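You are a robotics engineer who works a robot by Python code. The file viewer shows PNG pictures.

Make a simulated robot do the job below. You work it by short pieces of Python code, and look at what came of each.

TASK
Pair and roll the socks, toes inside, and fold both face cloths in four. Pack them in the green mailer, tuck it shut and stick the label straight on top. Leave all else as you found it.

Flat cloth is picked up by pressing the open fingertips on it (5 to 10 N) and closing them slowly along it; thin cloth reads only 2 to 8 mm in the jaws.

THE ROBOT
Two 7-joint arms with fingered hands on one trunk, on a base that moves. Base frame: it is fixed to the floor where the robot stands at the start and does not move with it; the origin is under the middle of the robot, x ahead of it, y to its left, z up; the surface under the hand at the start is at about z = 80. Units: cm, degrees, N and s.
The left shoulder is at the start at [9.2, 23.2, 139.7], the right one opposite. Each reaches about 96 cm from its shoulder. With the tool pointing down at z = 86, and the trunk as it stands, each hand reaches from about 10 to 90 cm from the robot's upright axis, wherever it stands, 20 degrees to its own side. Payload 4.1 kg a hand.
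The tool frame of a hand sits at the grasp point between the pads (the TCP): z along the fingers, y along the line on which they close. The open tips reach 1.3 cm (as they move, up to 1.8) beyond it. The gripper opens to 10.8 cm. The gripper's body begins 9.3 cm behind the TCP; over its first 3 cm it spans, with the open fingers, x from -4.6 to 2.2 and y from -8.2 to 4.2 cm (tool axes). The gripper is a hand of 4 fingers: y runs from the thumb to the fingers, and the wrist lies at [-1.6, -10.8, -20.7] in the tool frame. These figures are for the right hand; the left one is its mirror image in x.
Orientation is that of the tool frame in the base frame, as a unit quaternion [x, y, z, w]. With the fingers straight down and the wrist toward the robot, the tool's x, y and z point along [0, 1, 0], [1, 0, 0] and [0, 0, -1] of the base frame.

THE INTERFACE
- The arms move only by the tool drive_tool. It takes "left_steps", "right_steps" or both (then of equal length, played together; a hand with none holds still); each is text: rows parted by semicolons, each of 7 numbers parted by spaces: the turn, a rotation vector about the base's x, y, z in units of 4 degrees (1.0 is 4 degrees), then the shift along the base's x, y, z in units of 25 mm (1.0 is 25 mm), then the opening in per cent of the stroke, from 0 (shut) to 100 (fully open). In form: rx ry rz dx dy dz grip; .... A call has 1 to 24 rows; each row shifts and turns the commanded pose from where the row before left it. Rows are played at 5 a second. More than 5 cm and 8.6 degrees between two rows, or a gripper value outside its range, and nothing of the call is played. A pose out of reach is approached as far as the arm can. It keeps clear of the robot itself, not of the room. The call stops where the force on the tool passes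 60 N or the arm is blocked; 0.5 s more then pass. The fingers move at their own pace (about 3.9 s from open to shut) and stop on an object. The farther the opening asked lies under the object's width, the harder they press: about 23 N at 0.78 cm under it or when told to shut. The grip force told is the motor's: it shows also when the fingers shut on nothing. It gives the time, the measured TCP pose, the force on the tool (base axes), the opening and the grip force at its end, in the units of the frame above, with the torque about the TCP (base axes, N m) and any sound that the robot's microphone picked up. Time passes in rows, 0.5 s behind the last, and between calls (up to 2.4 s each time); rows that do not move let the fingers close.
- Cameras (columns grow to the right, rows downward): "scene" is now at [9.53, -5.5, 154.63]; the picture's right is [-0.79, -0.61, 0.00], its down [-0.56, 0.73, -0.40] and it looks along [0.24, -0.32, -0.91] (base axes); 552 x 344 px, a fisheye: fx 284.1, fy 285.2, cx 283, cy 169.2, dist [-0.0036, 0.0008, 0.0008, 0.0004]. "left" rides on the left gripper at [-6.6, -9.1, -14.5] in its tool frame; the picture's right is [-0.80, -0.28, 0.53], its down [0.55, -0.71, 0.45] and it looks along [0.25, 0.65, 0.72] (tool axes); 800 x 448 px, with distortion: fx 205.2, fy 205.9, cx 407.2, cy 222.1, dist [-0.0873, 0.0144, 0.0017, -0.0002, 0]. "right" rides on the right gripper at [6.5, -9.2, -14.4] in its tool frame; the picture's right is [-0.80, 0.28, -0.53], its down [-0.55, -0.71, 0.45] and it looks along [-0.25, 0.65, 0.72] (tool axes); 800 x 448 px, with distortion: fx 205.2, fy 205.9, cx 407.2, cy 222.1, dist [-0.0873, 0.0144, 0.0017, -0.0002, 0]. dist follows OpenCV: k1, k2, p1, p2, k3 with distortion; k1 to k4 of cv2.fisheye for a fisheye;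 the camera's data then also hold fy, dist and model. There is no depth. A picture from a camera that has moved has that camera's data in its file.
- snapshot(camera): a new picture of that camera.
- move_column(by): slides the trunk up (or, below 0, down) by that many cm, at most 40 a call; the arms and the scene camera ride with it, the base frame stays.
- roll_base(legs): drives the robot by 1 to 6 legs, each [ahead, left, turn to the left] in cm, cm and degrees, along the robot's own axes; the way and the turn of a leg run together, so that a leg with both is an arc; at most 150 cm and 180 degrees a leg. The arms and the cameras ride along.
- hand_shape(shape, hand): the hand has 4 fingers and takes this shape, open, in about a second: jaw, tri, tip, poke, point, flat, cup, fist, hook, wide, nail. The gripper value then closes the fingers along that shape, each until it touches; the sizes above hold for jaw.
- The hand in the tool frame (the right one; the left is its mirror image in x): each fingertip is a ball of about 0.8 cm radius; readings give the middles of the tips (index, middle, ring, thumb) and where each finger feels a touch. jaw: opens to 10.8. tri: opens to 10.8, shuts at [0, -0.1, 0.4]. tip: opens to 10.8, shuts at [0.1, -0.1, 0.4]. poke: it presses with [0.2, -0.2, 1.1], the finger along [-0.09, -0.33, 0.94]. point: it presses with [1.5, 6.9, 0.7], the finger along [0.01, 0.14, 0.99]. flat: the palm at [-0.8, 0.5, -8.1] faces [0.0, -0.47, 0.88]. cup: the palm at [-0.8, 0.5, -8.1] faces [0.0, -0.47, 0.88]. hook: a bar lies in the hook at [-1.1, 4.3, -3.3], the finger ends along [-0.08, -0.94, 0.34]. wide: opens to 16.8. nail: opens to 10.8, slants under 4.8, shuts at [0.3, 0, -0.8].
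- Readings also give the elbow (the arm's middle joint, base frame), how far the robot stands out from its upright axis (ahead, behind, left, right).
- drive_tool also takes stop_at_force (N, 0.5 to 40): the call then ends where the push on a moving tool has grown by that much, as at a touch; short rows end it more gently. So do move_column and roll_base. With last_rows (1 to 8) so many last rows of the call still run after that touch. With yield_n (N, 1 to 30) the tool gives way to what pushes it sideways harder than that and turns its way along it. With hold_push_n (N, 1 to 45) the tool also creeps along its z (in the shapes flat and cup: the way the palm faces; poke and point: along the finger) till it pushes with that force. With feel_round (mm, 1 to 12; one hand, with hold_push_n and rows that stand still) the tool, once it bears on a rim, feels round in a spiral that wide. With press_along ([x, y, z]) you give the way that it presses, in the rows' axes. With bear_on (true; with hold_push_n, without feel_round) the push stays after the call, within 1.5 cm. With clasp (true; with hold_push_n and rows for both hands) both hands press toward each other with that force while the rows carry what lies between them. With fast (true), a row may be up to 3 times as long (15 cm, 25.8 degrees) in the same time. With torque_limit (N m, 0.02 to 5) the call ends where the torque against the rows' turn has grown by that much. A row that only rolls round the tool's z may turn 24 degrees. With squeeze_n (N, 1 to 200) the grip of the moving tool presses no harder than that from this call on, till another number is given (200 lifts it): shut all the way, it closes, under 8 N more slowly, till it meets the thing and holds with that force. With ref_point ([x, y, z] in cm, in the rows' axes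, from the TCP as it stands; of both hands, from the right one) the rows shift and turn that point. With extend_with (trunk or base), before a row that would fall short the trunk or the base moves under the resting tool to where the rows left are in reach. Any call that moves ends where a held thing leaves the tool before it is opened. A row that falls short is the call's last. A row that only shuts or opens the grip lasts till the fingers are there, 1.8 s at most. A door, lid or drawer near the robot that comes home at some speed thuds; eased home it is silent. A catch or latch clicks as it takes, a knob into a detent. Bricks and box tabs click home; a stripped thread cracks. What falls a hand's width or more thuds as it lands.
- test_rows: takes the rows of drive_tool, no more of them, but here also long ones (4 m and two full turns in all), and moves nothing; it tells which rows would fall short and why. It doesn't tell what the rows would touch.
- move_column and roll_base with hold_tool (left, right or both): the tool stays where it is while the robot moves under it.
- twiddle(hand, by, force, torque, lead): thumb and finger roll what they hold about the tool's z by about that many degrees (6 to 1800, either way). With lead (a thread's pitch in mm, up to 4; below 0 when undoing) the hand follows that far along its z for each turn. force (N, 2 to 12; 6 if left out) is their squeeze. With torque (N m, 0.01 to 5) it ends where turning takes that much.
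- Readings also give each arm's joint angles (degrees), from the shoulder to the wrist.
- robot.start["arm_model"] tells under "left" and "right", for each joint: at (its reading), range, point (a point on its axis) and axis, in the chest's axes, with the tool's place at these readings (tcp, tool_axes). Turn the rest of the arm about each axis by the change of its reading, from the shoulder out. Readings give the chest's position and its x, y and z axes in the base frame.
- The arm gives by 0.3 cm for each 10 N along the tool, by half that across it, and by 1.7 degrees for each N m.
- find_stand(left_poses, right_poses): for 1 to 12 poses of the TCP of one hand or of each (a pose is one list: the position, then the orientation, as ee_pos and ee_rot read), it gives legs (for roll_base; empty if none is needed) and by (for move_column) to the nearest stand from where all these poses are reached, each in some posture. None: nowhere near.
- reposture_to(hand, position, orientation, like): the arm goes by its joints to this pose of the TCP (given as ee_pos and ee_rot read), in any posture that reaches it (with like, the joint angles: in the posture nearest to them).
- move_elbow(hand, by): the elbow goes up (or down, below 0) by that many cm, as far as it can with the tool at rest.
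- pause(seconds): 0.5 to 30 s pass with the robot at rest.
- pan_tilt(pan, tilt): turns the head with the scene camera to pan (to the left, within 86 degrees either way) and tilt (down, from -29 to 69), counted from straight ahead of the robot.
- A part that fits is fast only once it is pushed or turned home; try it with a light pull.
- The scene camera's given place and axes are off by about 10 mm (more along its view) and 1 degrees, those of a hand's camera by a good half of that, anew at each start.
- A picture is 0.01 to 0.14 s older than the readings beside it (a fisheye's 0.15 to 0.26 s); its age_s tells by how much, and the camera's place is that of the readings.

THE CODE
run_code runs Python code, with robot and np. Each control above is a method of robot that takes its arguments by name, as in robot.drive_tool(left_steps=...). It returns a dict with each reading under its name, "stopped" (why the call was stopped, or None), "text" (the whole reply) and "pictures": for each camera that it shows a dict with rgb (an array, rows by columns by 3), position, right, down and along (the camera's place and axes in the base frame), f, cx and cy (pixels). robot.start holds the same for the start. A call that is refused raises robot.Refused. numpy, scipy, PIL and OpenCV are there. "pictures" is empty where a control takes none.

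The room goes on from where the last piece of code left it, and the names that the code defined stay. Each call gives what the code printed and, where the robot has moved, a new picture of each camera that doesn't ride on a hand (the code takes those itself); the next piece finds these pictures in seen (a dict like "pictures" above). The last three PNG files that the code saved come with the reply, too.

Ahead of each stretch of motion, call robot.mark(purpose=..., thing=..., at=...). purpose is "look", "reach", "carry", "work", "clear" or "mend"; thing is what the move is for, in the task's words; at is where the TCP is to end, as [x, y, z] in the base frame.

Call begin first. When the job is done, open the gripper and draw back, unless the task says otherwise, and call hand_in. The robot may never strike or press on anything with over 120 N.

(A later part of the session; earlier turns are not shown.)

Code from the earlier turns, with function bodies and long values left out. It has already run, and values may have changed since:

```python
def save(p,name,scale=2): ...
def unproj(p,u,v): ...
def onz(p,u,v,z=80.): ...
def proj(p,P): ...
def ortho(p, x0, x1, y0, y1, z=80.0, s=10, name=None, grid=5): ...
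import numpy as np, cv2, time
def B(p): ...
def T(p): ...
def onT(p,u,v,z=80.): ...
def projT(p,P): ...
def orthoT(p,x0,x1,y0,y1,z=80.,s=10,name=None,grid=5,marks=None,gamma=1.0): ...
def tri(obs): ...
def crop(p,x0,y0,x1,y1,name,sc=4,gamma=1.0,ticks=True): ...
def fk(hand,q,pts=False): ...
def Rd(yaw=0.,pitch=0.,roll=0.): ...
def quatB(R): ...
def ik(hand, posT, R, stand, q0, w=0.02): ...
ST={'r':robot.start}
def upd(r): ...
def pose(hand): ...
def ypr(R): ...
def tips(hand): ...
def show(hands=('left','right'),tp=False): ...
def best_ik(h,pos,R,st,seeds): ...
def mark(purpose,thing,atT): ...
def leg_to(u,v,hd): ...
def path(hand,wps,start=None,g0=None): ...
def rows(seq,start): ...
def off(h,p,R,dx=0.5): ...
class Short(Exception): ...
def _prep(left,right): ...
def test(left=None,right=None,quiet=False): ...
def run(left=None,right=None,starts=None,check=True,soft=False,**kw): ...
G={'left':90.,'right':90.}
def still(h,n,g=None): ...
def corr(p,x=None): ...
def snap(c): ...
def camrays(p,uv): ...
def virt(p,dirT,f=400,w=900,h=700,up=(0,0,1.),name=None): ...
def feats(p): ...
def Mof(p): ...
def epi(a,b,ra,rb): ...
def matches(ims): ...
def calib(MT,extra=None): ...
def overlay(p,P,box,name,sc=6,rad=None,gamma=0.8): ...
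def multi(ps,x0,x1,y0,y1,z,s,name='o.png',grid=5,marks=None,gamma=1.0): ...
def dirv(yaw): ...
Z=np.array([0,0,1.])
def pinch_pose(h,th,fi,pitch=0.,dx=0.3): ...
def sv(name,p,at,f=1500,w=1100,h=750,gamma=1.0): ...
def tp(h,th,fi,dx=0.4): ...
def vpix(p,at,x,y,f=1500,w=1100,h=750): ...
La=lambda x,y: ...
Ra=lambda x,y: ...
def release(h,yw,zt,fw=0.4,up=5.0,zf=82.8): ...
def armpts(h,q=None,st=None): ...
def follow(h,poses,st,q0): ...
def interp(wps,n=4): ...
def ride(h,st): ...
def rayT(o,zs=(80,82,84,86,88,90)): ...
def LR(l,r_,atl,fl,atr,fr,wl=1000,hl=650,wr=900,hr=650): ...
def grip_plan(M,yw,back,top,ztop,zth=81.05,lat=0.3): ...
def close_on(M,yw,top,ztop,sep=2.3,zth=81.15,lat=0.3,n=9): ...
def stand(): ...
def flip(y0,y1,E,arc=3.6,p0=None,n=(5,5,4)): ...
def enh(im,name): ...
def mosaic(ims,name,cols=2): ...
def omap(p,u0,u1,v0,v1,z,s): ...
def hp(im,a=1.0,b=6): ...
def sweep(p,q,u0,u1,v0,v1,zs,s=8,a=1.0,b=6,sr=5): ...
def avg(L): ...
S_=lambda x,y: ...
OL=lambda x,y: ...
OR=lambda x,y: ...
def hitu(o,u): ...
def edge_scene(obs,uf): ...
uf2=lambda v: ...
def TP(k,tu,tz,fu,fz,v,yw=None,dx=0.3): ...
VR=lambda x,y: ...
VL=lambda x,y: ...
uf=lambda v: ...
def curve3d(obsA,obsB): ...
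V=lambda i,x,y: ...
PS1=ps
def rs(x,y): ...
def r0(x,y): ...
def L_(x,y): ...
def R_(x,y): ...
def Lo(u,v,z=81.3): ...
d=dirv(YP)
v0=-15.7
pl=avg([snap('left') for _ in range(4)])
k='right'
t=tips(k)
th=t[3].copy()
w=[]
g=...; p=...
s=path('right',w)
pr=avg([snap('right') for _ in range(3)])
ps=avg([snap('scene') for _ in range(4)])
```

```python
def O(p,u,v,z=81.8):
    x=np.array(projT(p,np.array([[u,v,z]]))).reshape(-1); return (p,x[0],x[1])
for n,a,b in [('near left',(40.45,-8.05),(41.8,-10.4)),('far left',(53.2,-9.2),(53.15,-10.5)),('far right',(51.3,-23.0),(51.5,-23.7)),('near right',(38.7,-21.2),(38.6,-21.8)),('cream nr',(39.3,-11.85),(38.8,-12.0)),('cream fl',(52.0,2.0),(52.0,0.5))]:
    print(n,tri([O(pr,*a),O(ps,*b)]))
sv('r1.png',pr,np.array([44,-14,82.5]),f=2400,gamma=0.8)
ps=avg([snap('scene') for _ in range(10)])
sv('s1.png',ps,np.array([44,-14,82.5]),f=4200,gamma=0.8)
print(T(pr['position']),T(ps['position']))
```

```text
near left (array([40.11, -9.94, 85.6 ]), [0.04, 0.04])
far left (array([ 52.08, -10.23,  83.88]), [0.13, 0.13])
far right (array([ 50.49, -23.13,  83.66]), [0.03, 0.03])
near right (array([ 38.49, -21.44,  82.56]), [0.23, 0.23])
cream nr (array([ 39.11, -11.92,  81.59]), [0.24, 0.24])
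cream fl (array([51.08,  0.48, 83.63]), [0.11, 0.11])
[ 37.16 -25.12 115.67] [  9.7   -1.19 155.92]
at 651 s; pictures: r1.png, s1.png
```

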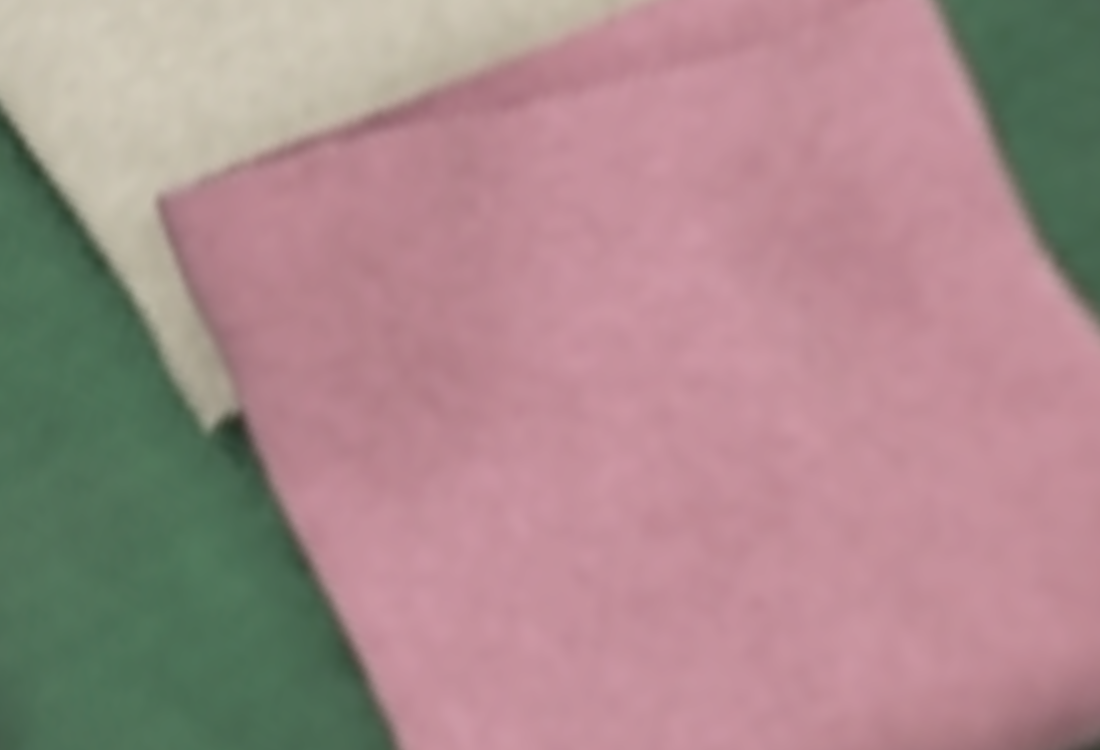

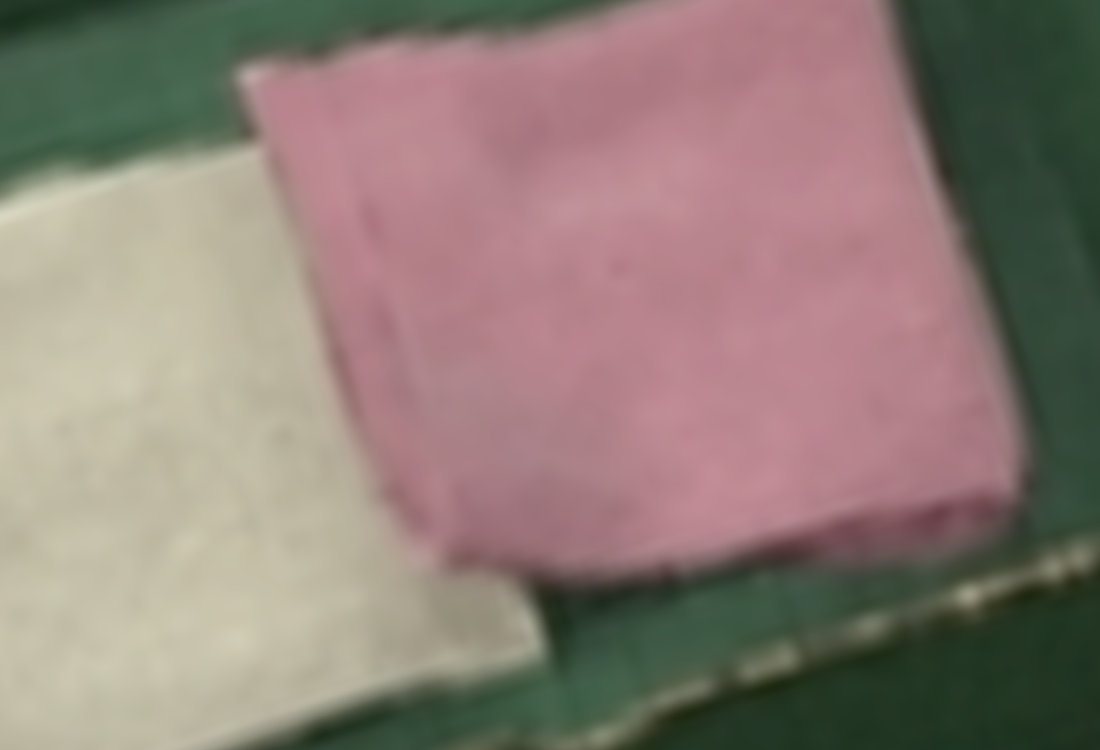

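```python
pl=avg([snap('left') for _ in range(4)])
orthoT(pl,40,66,34,60,z=80.4,s=30,name='l1.png',marks=[t for t in tips('left')])
orthoT(pl,40,66,34,60,z=83.5,s=30,name='l2.png')
orthoT(ps,36,66,34,74,z=82.0,s=24,name='s1.png')
print(tips('left'),T(pl['position']))
```

```text
[[58.72 44.89 90.7 ]
 [58.48 46.82 90.61]
 [58.33 48.54 90.91]
 [46.38 44.84 90.77]] [ 43.36  37.21 105.52]
at 651 s; pictures: l1.png, l2.png, s1.png
```

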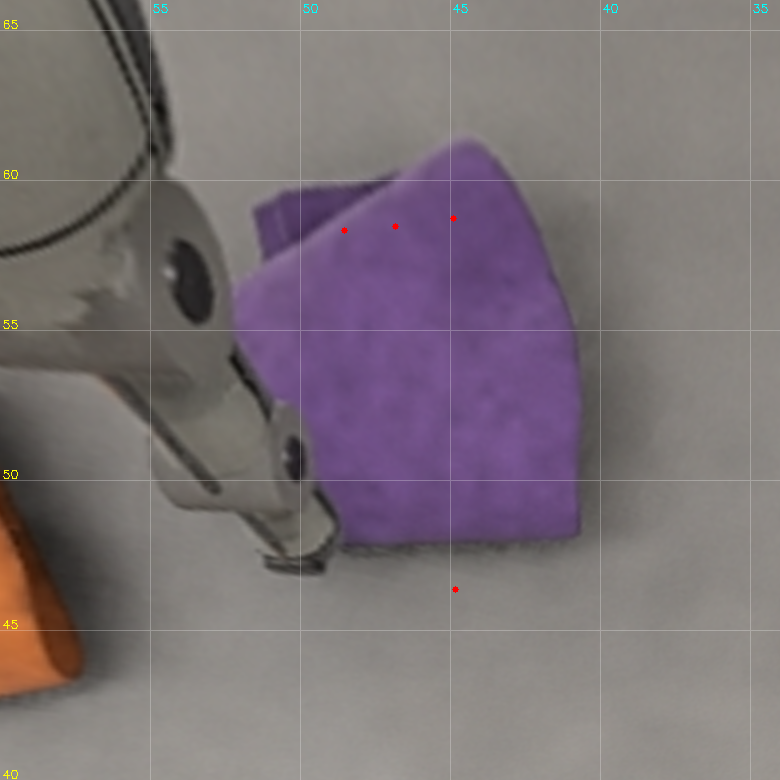

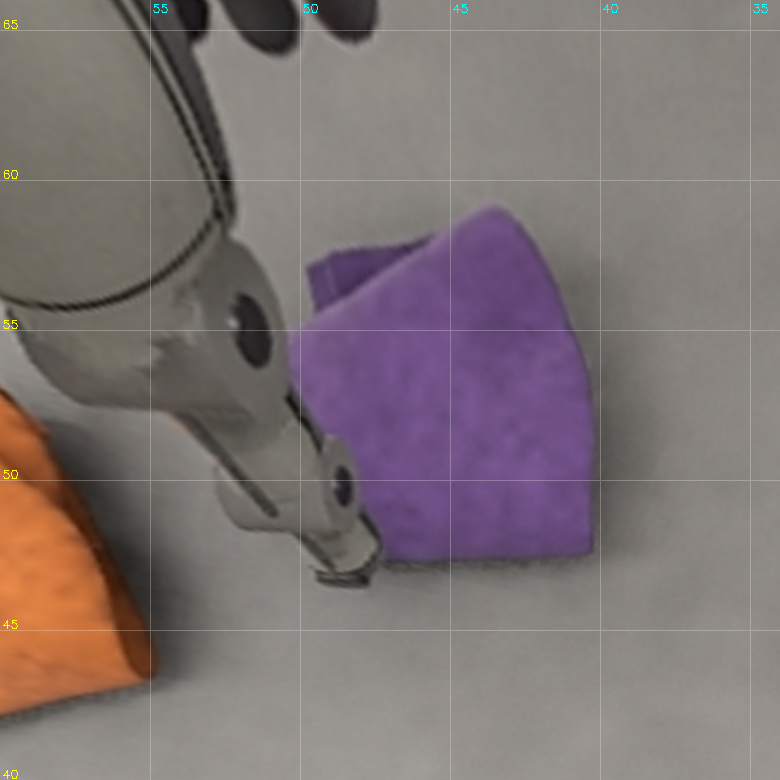

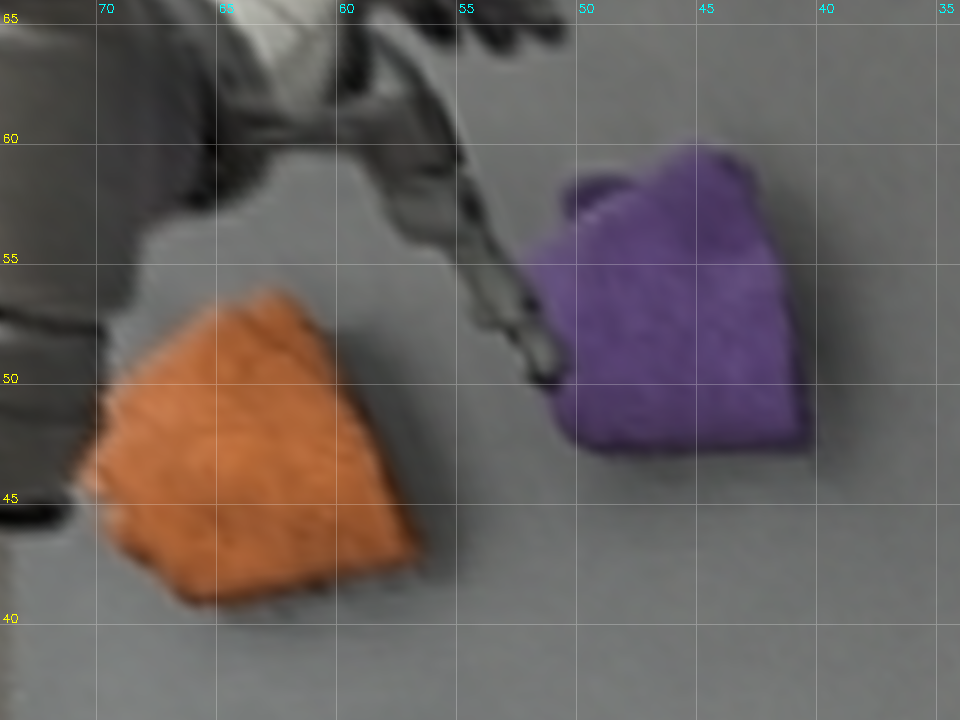

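```python
mark('reach','purple socks',np.array([53.6,46.3,82]))
upd(robot.hand_shape(shape='wide',hand='left')); G['left']=100.0
print(ST['r']['left_fingertips'],ST['r']['left_width'])
YR=12
s=path('left',[(np.array([53.7,46.2,86.0]),Rd(YR,0,0),80,4)])
run(left=s)
show(('left',)); print(ST['r']['left_fingertips']); print(tips('left'))
pl=avg([snap('left') for _ in range(3)])
orthoT(pl,40,66,34,60,z=80.4,s=30,name='l1.png',marks=[t for t in tips('left')])
```

```text
[[-0.91, 9.0, -1.79], [0.93, 9.08, -1.85], [2.83, 8.78, -2.02], [0.95, -8.97, -1.62]] 16.61
t 652.9 stopped None stand [ -3.65  -1.55   0.2  137.78]
  left [53.61 46.22 85.97] ypr [12.1 -0.4  0.2] F [0.  1.2 0.4] w 14.02 gf 0.0 q [  55.   72. -114.   91.   -6.  -27.  128.]
   * left joints allow a turn about the tool's z of: [120.0, -120.0]
[[-0.75, 7.5, -0.46], [0.98, 7.56, -0.35], [2.7, 7.6, -0.78], [0.94, -7.68, -0.55]]
[[61.11 47.06 86.37]
 [60.8  48.76 86.27]
 [60.49 50.45 86.7 ]
 [45.91 45.53 86.58]]
at 653 s; pictures: scene, l1.png
```

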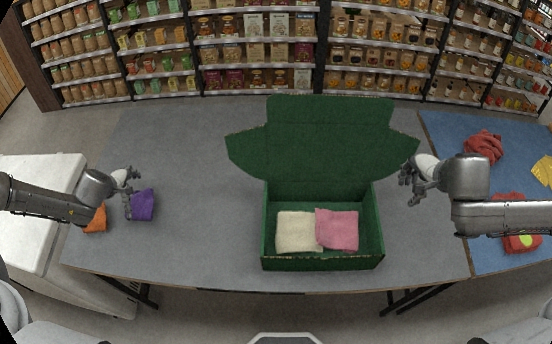

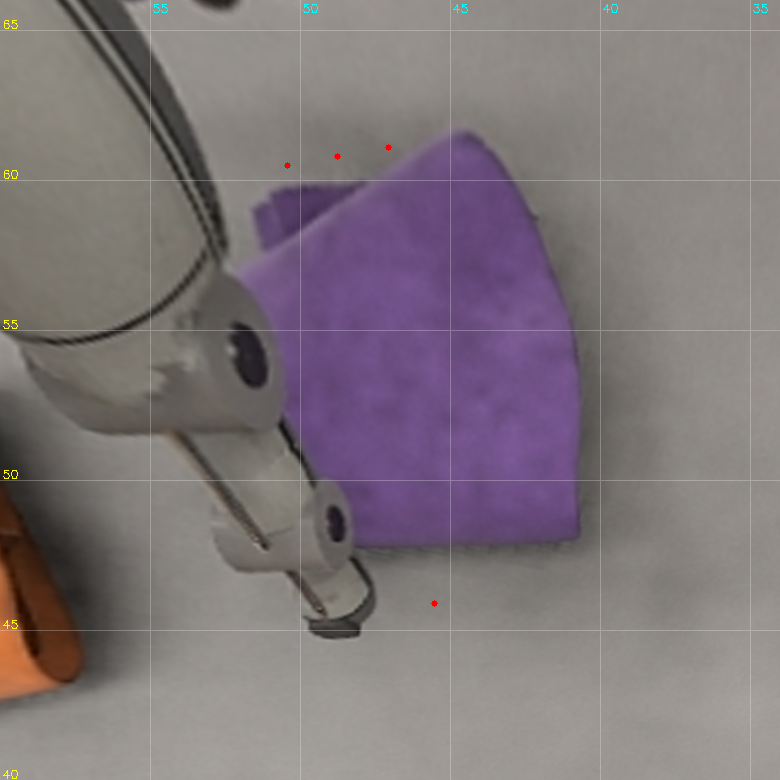

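```python
YR=10; R=Rd(YR,-0.5,0); P=np.array([53.8,45.4,80.7])
s=path('left',[(P+Z*1.0,R,80,3),(P,R,80,2),(P+Z*0.65,R,65,4),(P+Z*0.8,R,50,4),(P+Z*0.8,R,30,6),(None,None,30,1)])
mark('reach','purple socks',P)
run(left=s,soft=True,squeeze_n=9)
show(('left',)); print(ST['r']['left_fingertips']); print(tips('left')); print(ST['r'].get('left_touch'))
pl=avg([snap('left') for _ in range(3)]); ps=avg([snap('scene') for _ in range(4)])
sv('l1.png',pl,np.array([53.5,46,83]),f=900)
sv('s1.png',ps,np.array([53.5,46,83]),f=3000)
```

```text
t 657.6 stopped None stand [ -3.68  -1.56   0.2  137.85]
  left [53.81 45.42 81.49] ypr [10.2 -0.2  0.1] F [-1.1  0.5 -0.5] w 4.38 gf 1.5 q [  49.   67. -111.   82.  -12.  -24.  132.]
   * left_mean force: [-1.05, 1.01, -0.62]
   * right_mean force: [-2.06, 2.53, -1.68]
   * left joints allow a turn about the tool's z of: [100.0, -160.0]
[[-0.82, 2.93, 0.38], [1.01, 2.8, 0.41], [2.79, 2.53, 0.01], [0.16, -2.75, 0.24]]
[[56.84 45.13 81.1 ]
 [56.39 46.91 81.07]
 [55.81 48.61 81.48]
 [51.08 45.09 81.26]]
None
at 658 s; pictures: scene, l1.png, s1.png
```

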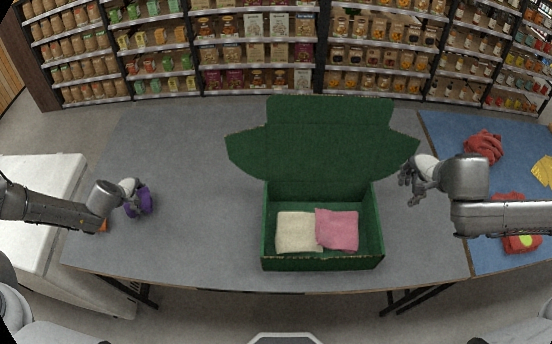

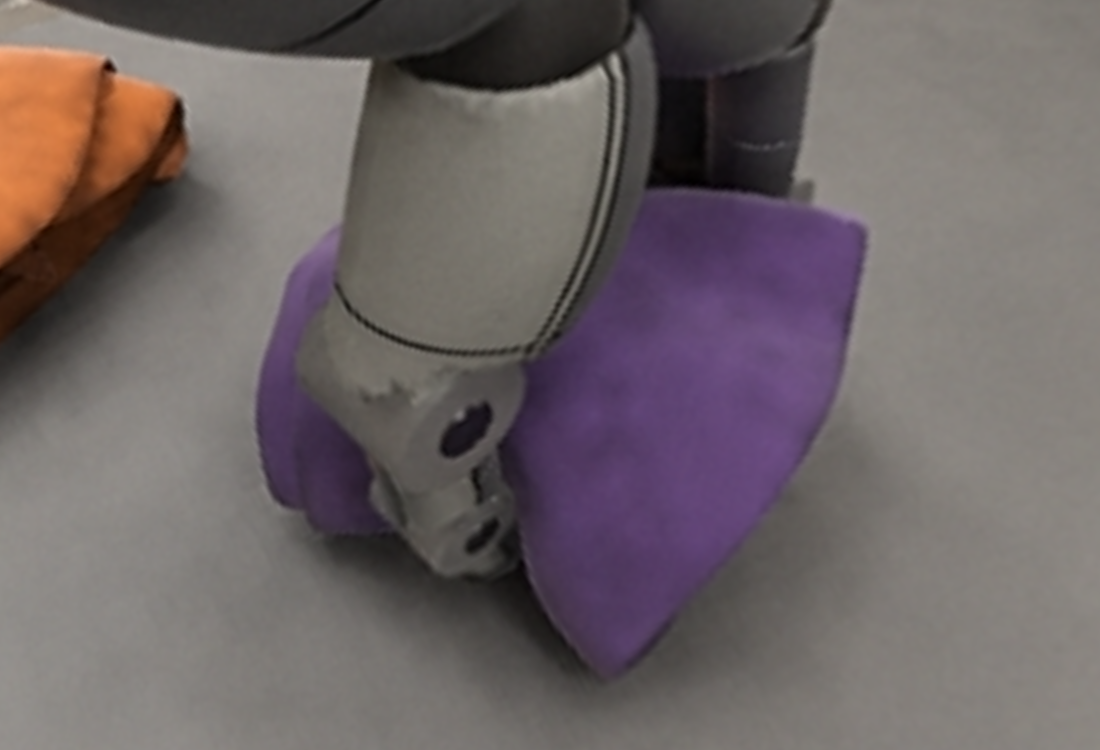

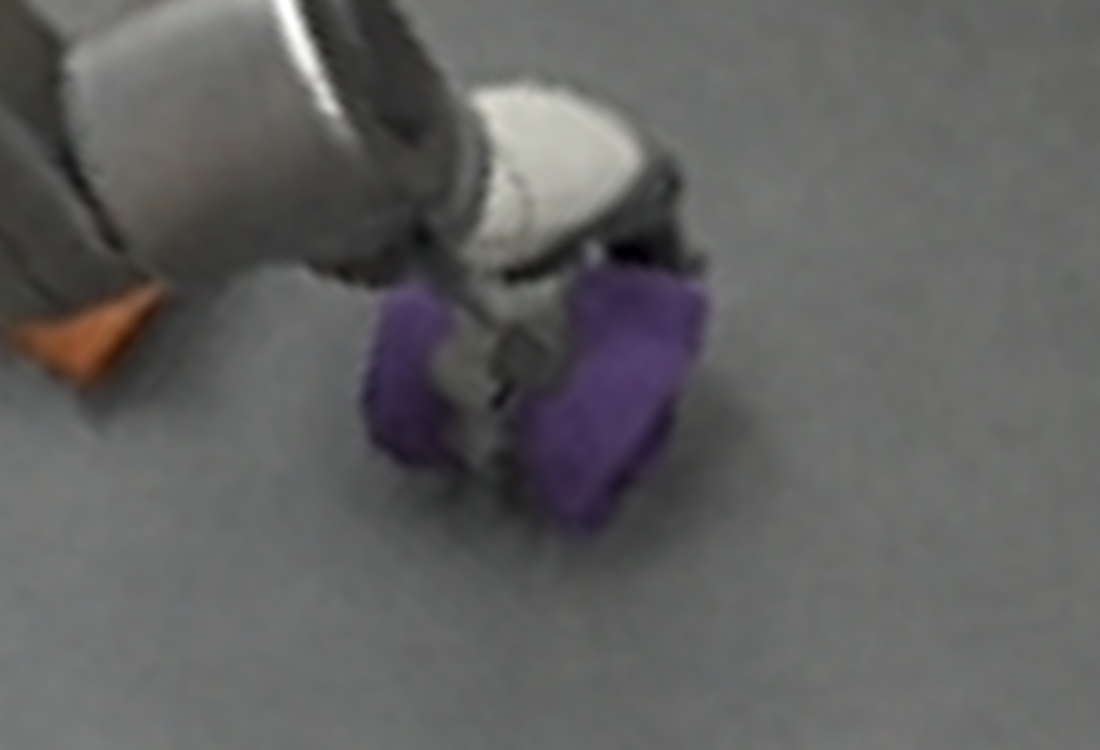

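```python
p,R=pose('left')[:2]
s=path('left',[(None,None,21,4),(None,None,21,1)])
run(left=s,soft=True); show(('left',))
s=path('left',[(p+Z*1.2,R,21,2),(p+Z*6+np.array([-1,-0.5,0]),R,21,4)])
mark('carry','purple socks',np.array([45.5,-16,85]))
run(left=s,soft=True); show(('left',))
pl=avg([snap('left') for _ in range(3)]); ps=avg([snap('scene') for _ in range(4)])
q=pose('left')[0]
sv('l1.png',pl,q,f=800)
sv('s1.png',ps,q,f=3000)
```

```text
t 659.8 stopped None stand [ -3.68  -1.56   0.2  137.85]
  left [53.81 45.42 81.5 ] ypr [10.2 -0.2  0.1] F [-1.   0.5 -0.1] w 3.33 gf 2.0 q [  49.   67. -111.   82.  -12.  -24.  132.]
   * left_mean force: [-0.89, 0.97, -0.32]
   * right_mean force: [-2.06, 2.51, -1.69]
   * left joints allow a turn about the tool's z of: [100.0, -160.0]
t 661.8 stopped None stand [ -3.68  -1.55   0.2  137.96]
  left [52.8  44.92 87.49] ypr [10.2 -0.2  0.1] F [-0.5  2.  -2.9] w 2.53 gf 0.5 q [  57.   74. -116.   94.   -7.  -28.  128.]
   * left joints allow a turn about the tool's z of: [360.0, -120.0]
at 662 s; pictures: scene, l1.png, s1.png
```

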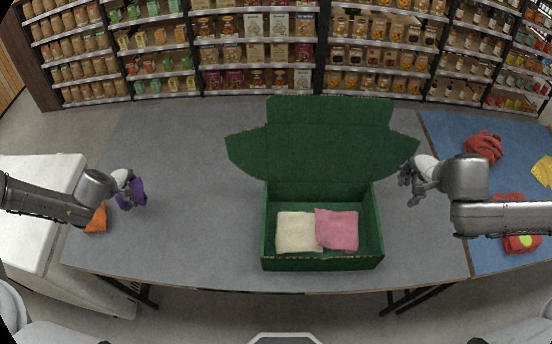

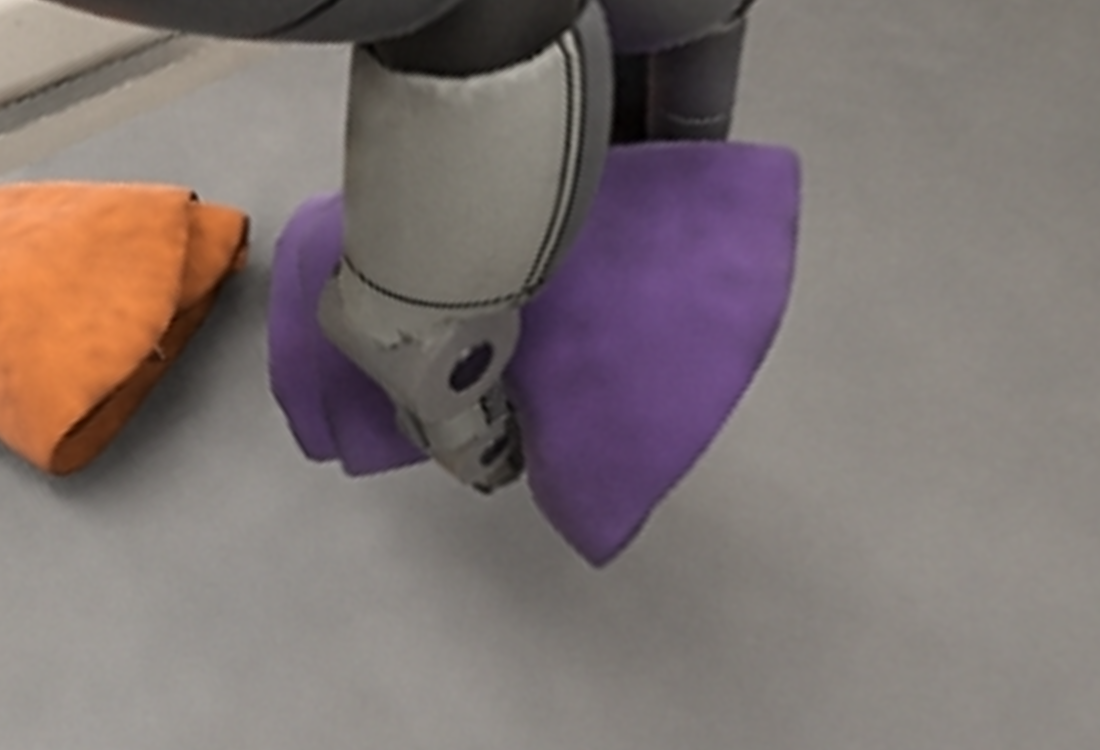

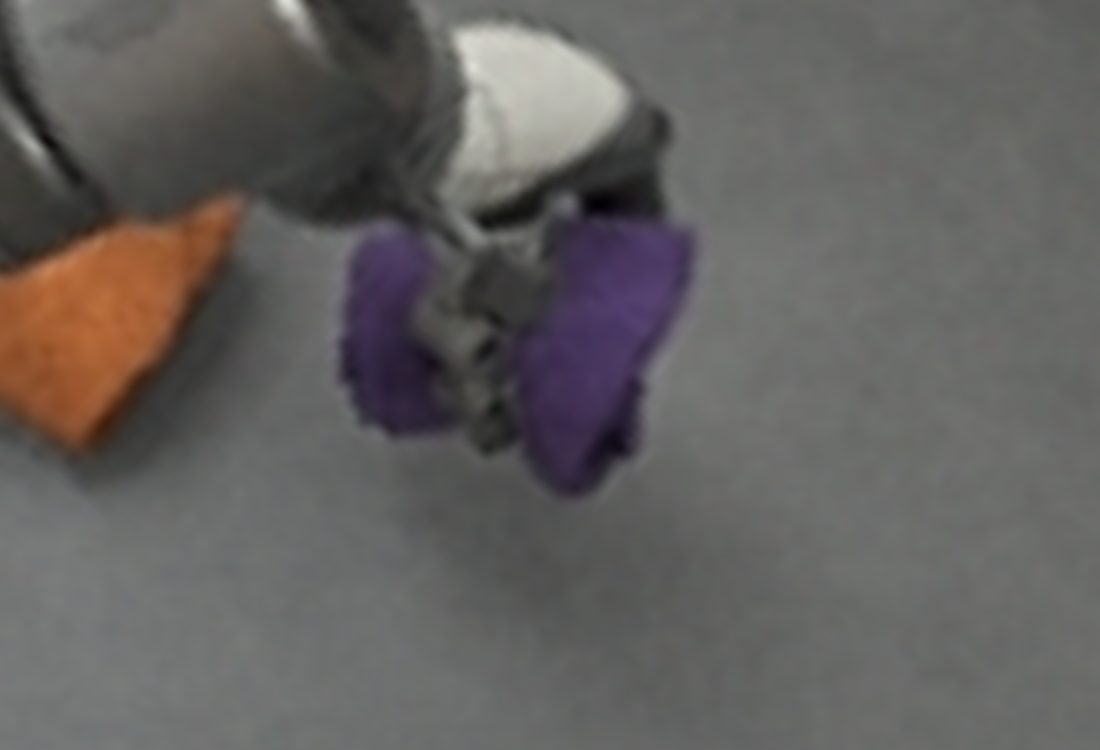

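```python
q0=np.array(ST['r']['left_joint angles'])
for st in [(-3.7,-10.5,0,138),(-3.7,-10.5,0,134),(0,-10.5,0,138)]:
    for P,R in [(np.array([47.5,63.8,80.7]),Rd(25,0,0)),(np.array([45.5,-16,84.5]),Rd(0,0,0)),(np.array([45.5,-16,98]),Rd(0,0,0))]:
        print(st,P,ik('left',P,R,st,q0))
def qB(R): return quatB(R)
r=robot.find_stand(left_poses=[list(B(np.array([47.5,63.8+8.9,80.7])))+list(quatB(Rd(25,0,0)))])
print(r if not isinstance(r,dict) else {k:v for k,v in r.items() if k in('legs','by','text')})
am=robot.start['arm_model']['left']; print(am.keys()); print({k:am[k] for k in am if k in('range',)})
```

```text
(-3.7, -10.5, 0, 138) [47.5 63.8 80.7] (array([ 22.24,  67.33, -76.37,  46.76,   2.27,   3.74, 108.97]), np.float64(0.0013151366103226728), np.float64(0.0036557062667753925))
(-3.7, -10.5, 0, 138) [ 45.5 -16.   84.5] (array([  61.84,   16.95, -111.21,   99.25,   16.76,  -77.89,  124.15]), np.float64(0.0005015862137535234), np.float64(0.0015371009889535163))
(-3.7, -10.5, 0, 138) [ 45.5 -16.   98. ] (array([  78.24,   22.46, -108.32,  118.15,   30.16,  -84.94,  128.29]), np.float64(0.0006743172816891709), np.float64(0.001762921714188663))
(-3.7, -10.5, 0, 134) [47.5 63.8 80.7] (array([ 24.52,  74.44, -80.03,  55.64,  -0.84,   1.54, 115.39]), np.float64(0.0010639444480157764), np.float64(0.003530296554858212))
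(-3.7, -10.5, 0, 134) [ 45.5 -16.   84.5] (array([  66.25,   18.73, -110.39,  105.58,   20.18,  -80.87,  125.06]), np.float64(0.0005501756605065701), np.float64(0.0016020097053796236))
(-3.7, -10.5, 0, 134) [ 45.5 -16.   98. ] (array([  83.97,   24.02, -107.37,  122.4 ,   35.09,  -85.17,  129.82]), np.float64(0.0007206090511913877), np.float64(0.0018276958259713628))
(0, -10.5, 0, 138) [47.5 63.8 80.7] (array([ 14.03,  70.1 , -66.58,  53.16,  -3.89,   1.59, 109.94]), np.float64(0.0011847321204688744), np.float64(0.004429943667284))
(0, -10.5, 0, 138) [ 45.5 -16.   84.5] (array([  59.13,   16.67, -111.41,  103.41,   14.15,  -83.18,  125.32]), np.float64(0.0005516213759142658), np.float64(0.0015846754123632313))
(0, -10.5, 0, 138) [ 45.5 -16.   98. ] (array([  76.15,   21.17, -108.36,  122.64,   28.6 ,  -90.79,  130.88]), np.float64(0.0007637449834458821), np.float64(0.0018535090319890817))
{'text': 'legs: [[0.0, 7.5, 0.0]]\nby: -10.0', 'legs': [[0.0, 7.5, 0.0]], 'by': -10.0}
dict_keys(['at', 'range', 'point', 'axis', 'slides', 'tcp', 'tool_axes'])
{'range': [[-66.0, 170.0], [-23.0, 147.0], [-147.0, 147.0], [2.0, 144.0], [-164.0, 164.0], [-115.0, 115.0], [-172.0, 172.0]]}
at 662 s; pictures: scene
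```

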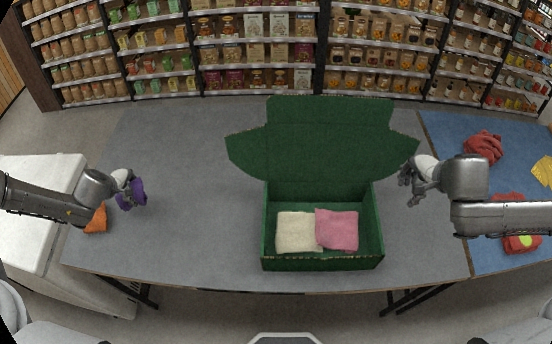

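```python
gR=15
sl=path('left',[(np.array([50.0,40.0,94.0]),Rd(6,0,0),gR,4),(np.array([46.5,24.0,98.5]),Rd(0,0,0),gR,6),(np.array([45.5,4.0,99.0]),Rd(-4,0,0),gR,6),(np.array([45.5,-10.0,97.0]),Rd(-7,0,0),gR,5),(np.array([45.5,-15.3,92.0]),Rd(-8,0,0),gR,3)])
pR,RR=pose('right')[:2]
sr=path('right',[(np.array([47.0,-41.0,103.0]),RR,None,10),(None,None,None,14)])
print(test(left=sl,right=sr))
mark('carry','purple socks',np.array([45.5,-15.5,85]))
run(left=sl,right=sr,soft=True); show()
pl=avg([snap('left') for _ in range(3)]); pr=avg([snap('right') for _ in range(3)])
q=pose('left')[0]
sv('l1.png',pl,q-Z*3,f=700)
sv('r1.png',pr,q-Z*2,f=1500,gamma=0.8)
```

```text
TEST(24 of 24 rows): every row is in reach
True
t 667.9 stopped None stand [ -3.64  -1.9    0.1  137.74]
  left [ 45.52 -15.31  92.01] ypr [-7.9 -0.1  0.1] F [-1.3  1.6 -1.2] w 2.02 gf 0.6 q [  77.   11. -112.  103.   28.  -76.  125.]
  right [ 47.02 -41.08 102.99] ypr [ 0.1 -0.3  0.2] F [-0.6  0.4 -1.5] w 4.29 gf 0.1 q [ 36.  91. -74. 130.  20. -45.  85.]
   * left joints allow a turn about the tool's z of: [180.0, -80.0]
   * right joints allow a turn about the tool's z of: [100.0, -30.0]
at 668 s; pictures: scene, l1.png, r1.png
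```

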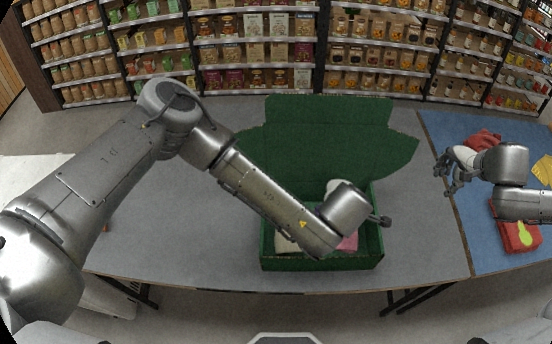

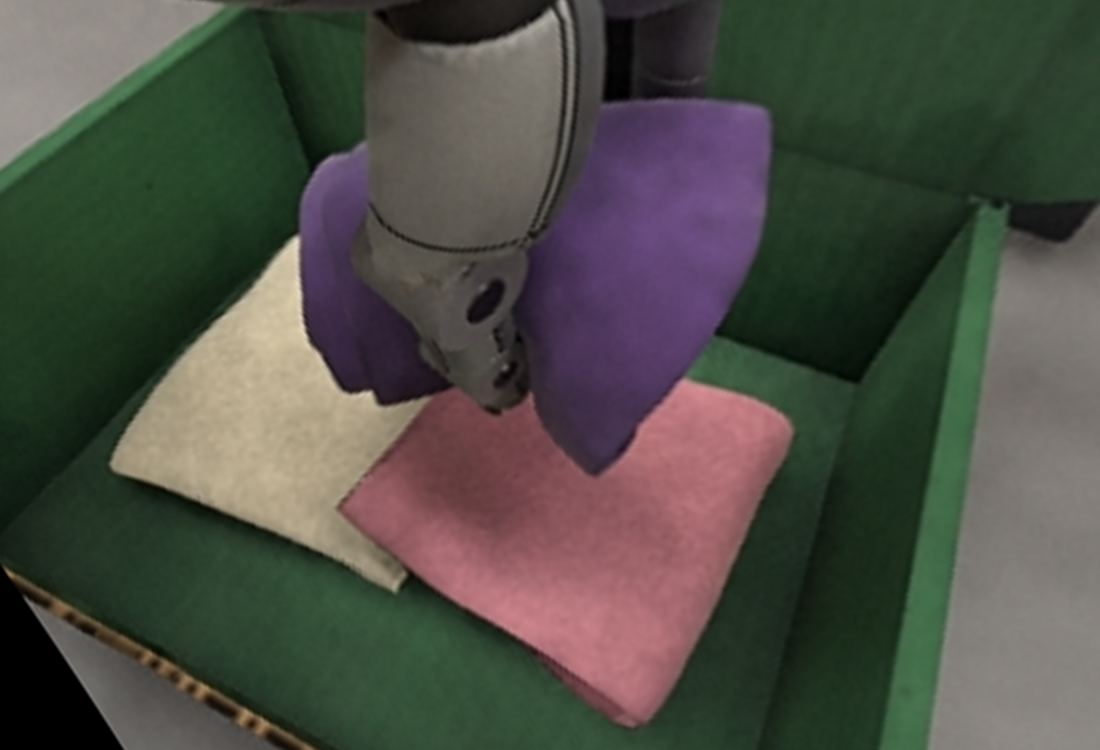

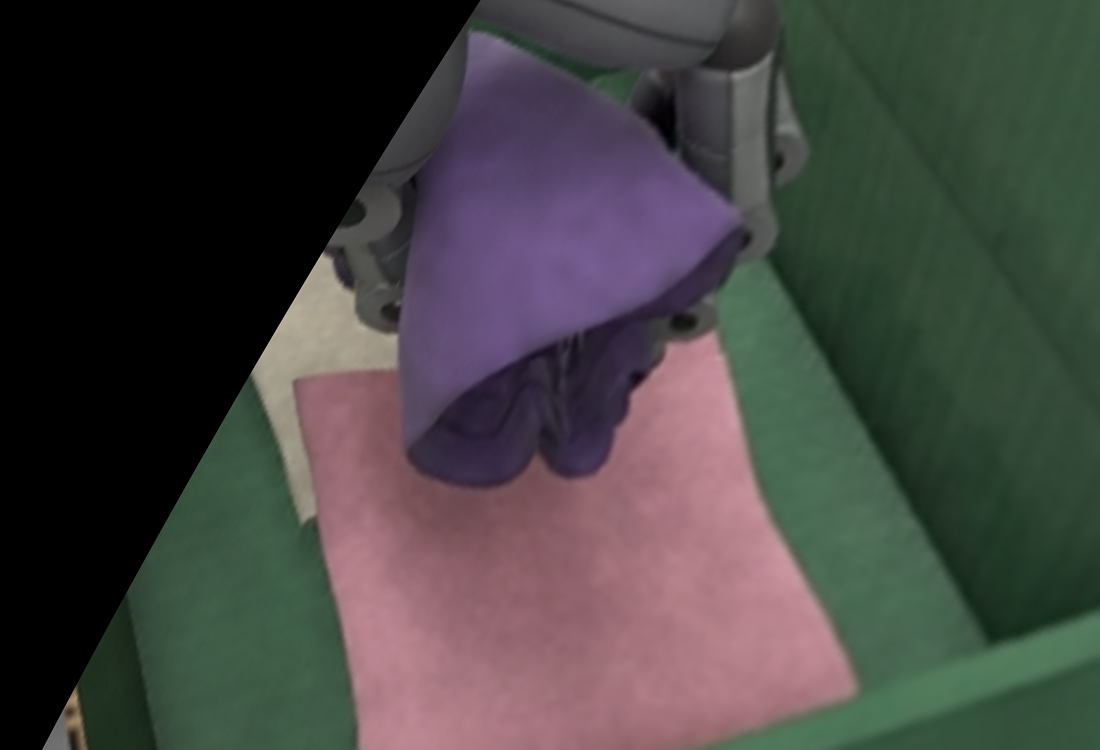

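```python
R=Rd(-8,0,0); P=np.array([45.3,-15.7,84.7])
s=path('left',[(P,R,gR,5),(P-Z*0.2,R,50,7),(P-Z*0.9,R,78,6),(None,None,None,1)])
mark('carry','purple socks',P)
run(left=s,soft=True); show(('left',))
pl=avg([snap('left') for _ in range(2)]); pr=avg([snap('right') for _ in range(3)])
sv('l0.png',pl,P,f=700)
s=path('left',[(P+Z*6,R,78,3),(np.array([45.3,-11.0,97.0]),R,78,3),(np.array([45.3,2.0,98.5]),Rd(-2,0,0),78,4)])
mark('clear','purple socks',s[-1][0])
run(left=s,soft=True); show(('left',))
pl=avg([snap('left') for _ in range(3)]); pr=avg([snap('right') for _ in range(3)])
sv('l1.png',pl,np.array([45,-13,84]),f=1300,gamma=0.8)
sv('r1.png',pr,np.array([45,-16,84]),f=2000,gamma=0.7)
```

```text
t 674.3 stopped None stand [ -3.66  -1.91   0.2  137.86]
  left [ 45.32 -15.67  83.77] ypr [-8. -0.  0.] F [-2.3 -0.2 -1. ] w 13.12 gf 0.1 q [  69.    6. -116.   91.   22.  -70.  125.]
   * left joints allow a turn about the tool's z of: [150.0, -80.0]
t 677.1 stopped None stand [ -3.68  -1.68   0.1  137.74]
  left [45.24  2.09 98.52] ypr [-2.4 -0.  -0.3] F [-1.4  0.8 -0.1] w 13.09 gf 0.0 q [  79.   37. -115.  129.   21.  -80.  128.]
   * left joints allow a turn about the tool's z of: [310.0, -60.0]
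at 677 s; pictures: scene, l0.png, l1.png, r1.png
```

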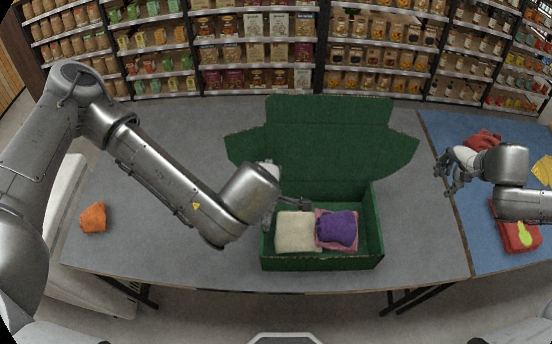

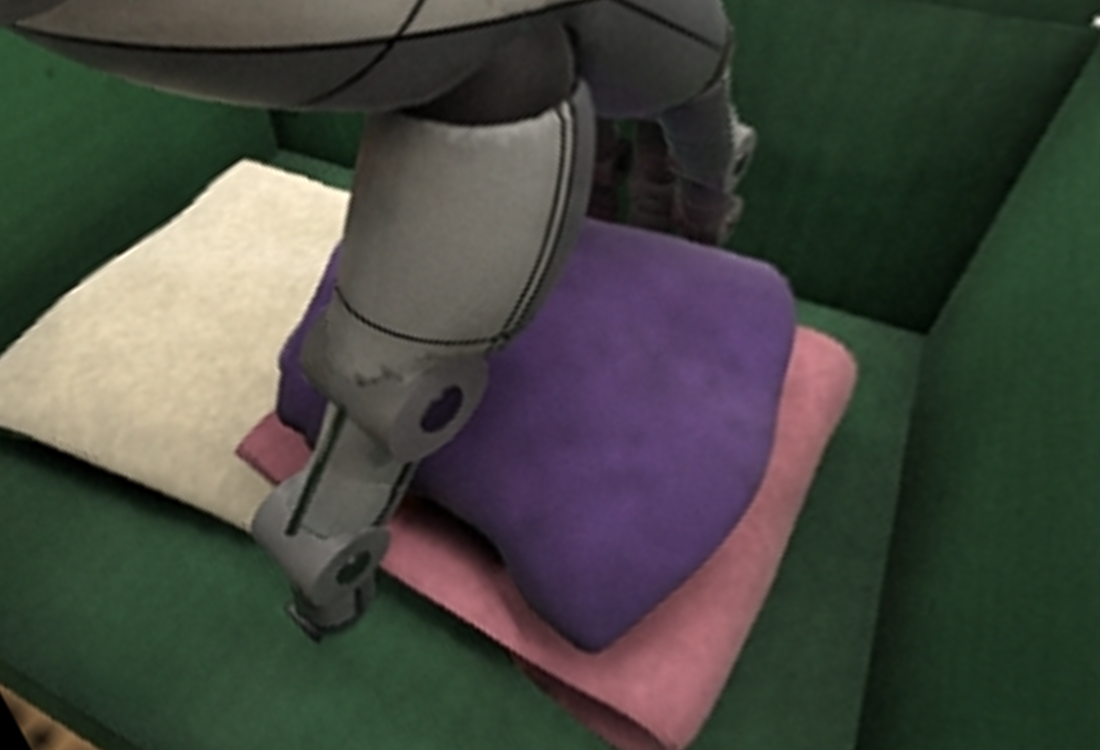

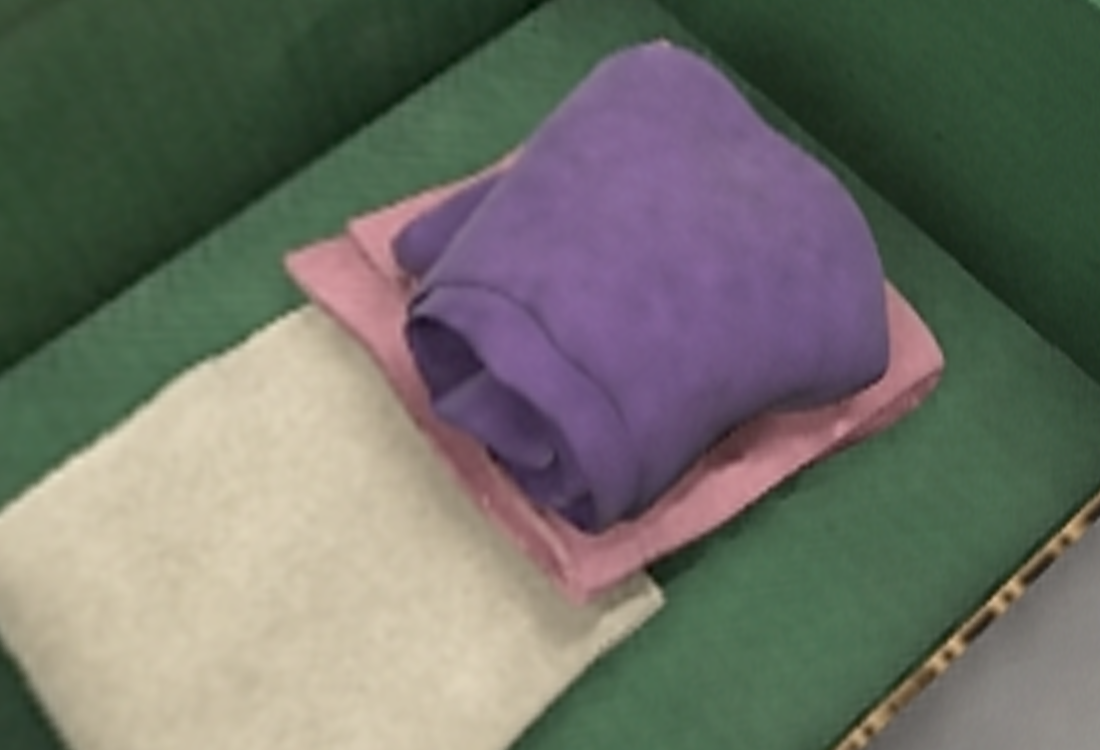

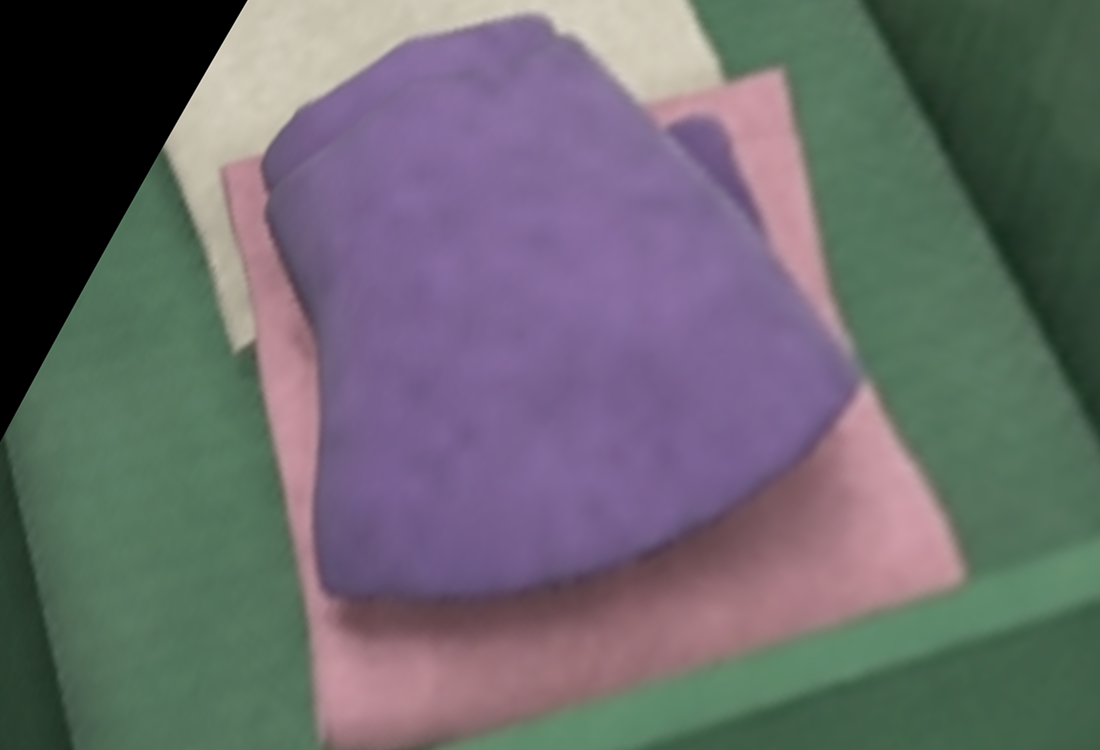

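```python
PL2=pl; PR2=pr
s=path('left',[(np.array([44.8,22.0,98.5]),Rd(4,0,0),78,6),(np.array([46.0,50.0,94.5]),Rd(17,0,0),78,7),(np.array([47.3,62.8,88.0]),Rd(24,0,0),78,5)])
print(test(left=s))
mark('reach','orange socks',np.array([47.3,63.3,81.5]))
run(left=s); show(('left',))
pl=avg([snap('left') for _ in range(3)])
orthoT(pl,34,60,50,76,z=80.4,s=30,name='l1.png',marks=[t for t in tips('left')])
orthoT(pl,34,60,50,76,z=83.0,s=30,name='l2.png',marks=[t for t in tips('left')])
orthoT(PS1,34,60,50,76,z=81.5,s=30,name='s1.png',marks=[t for t in tips('left')])
print(tips('left'),T(pl['position']))
```

```text
TEST(18 of 18 rows): every row is in reach
True
t 681.7 stopped None stand [ -3.76  -1.52   0.2  137.7 ]
  left [47.4  62.73 88.  ] ypr [24.1 -0.  -0.2] F [-1.5  0.2 -0.4] w 13.09 gf 0.0 q [  42.   84. -104.   81.  -17.  -14.  141.]
   * left joints allow a turn about the tool's z of: [10.0, -150.0]
[[54.45 64.89 88.34]
 [53.63 66.63 88.29]
 [53.02 68.33 88.59]
 [40.35 60.64 88.42]] [ 40.82  52.74 102.55]
at 682 s; pictures: scene, l1.png, l2.png, s1.png
```

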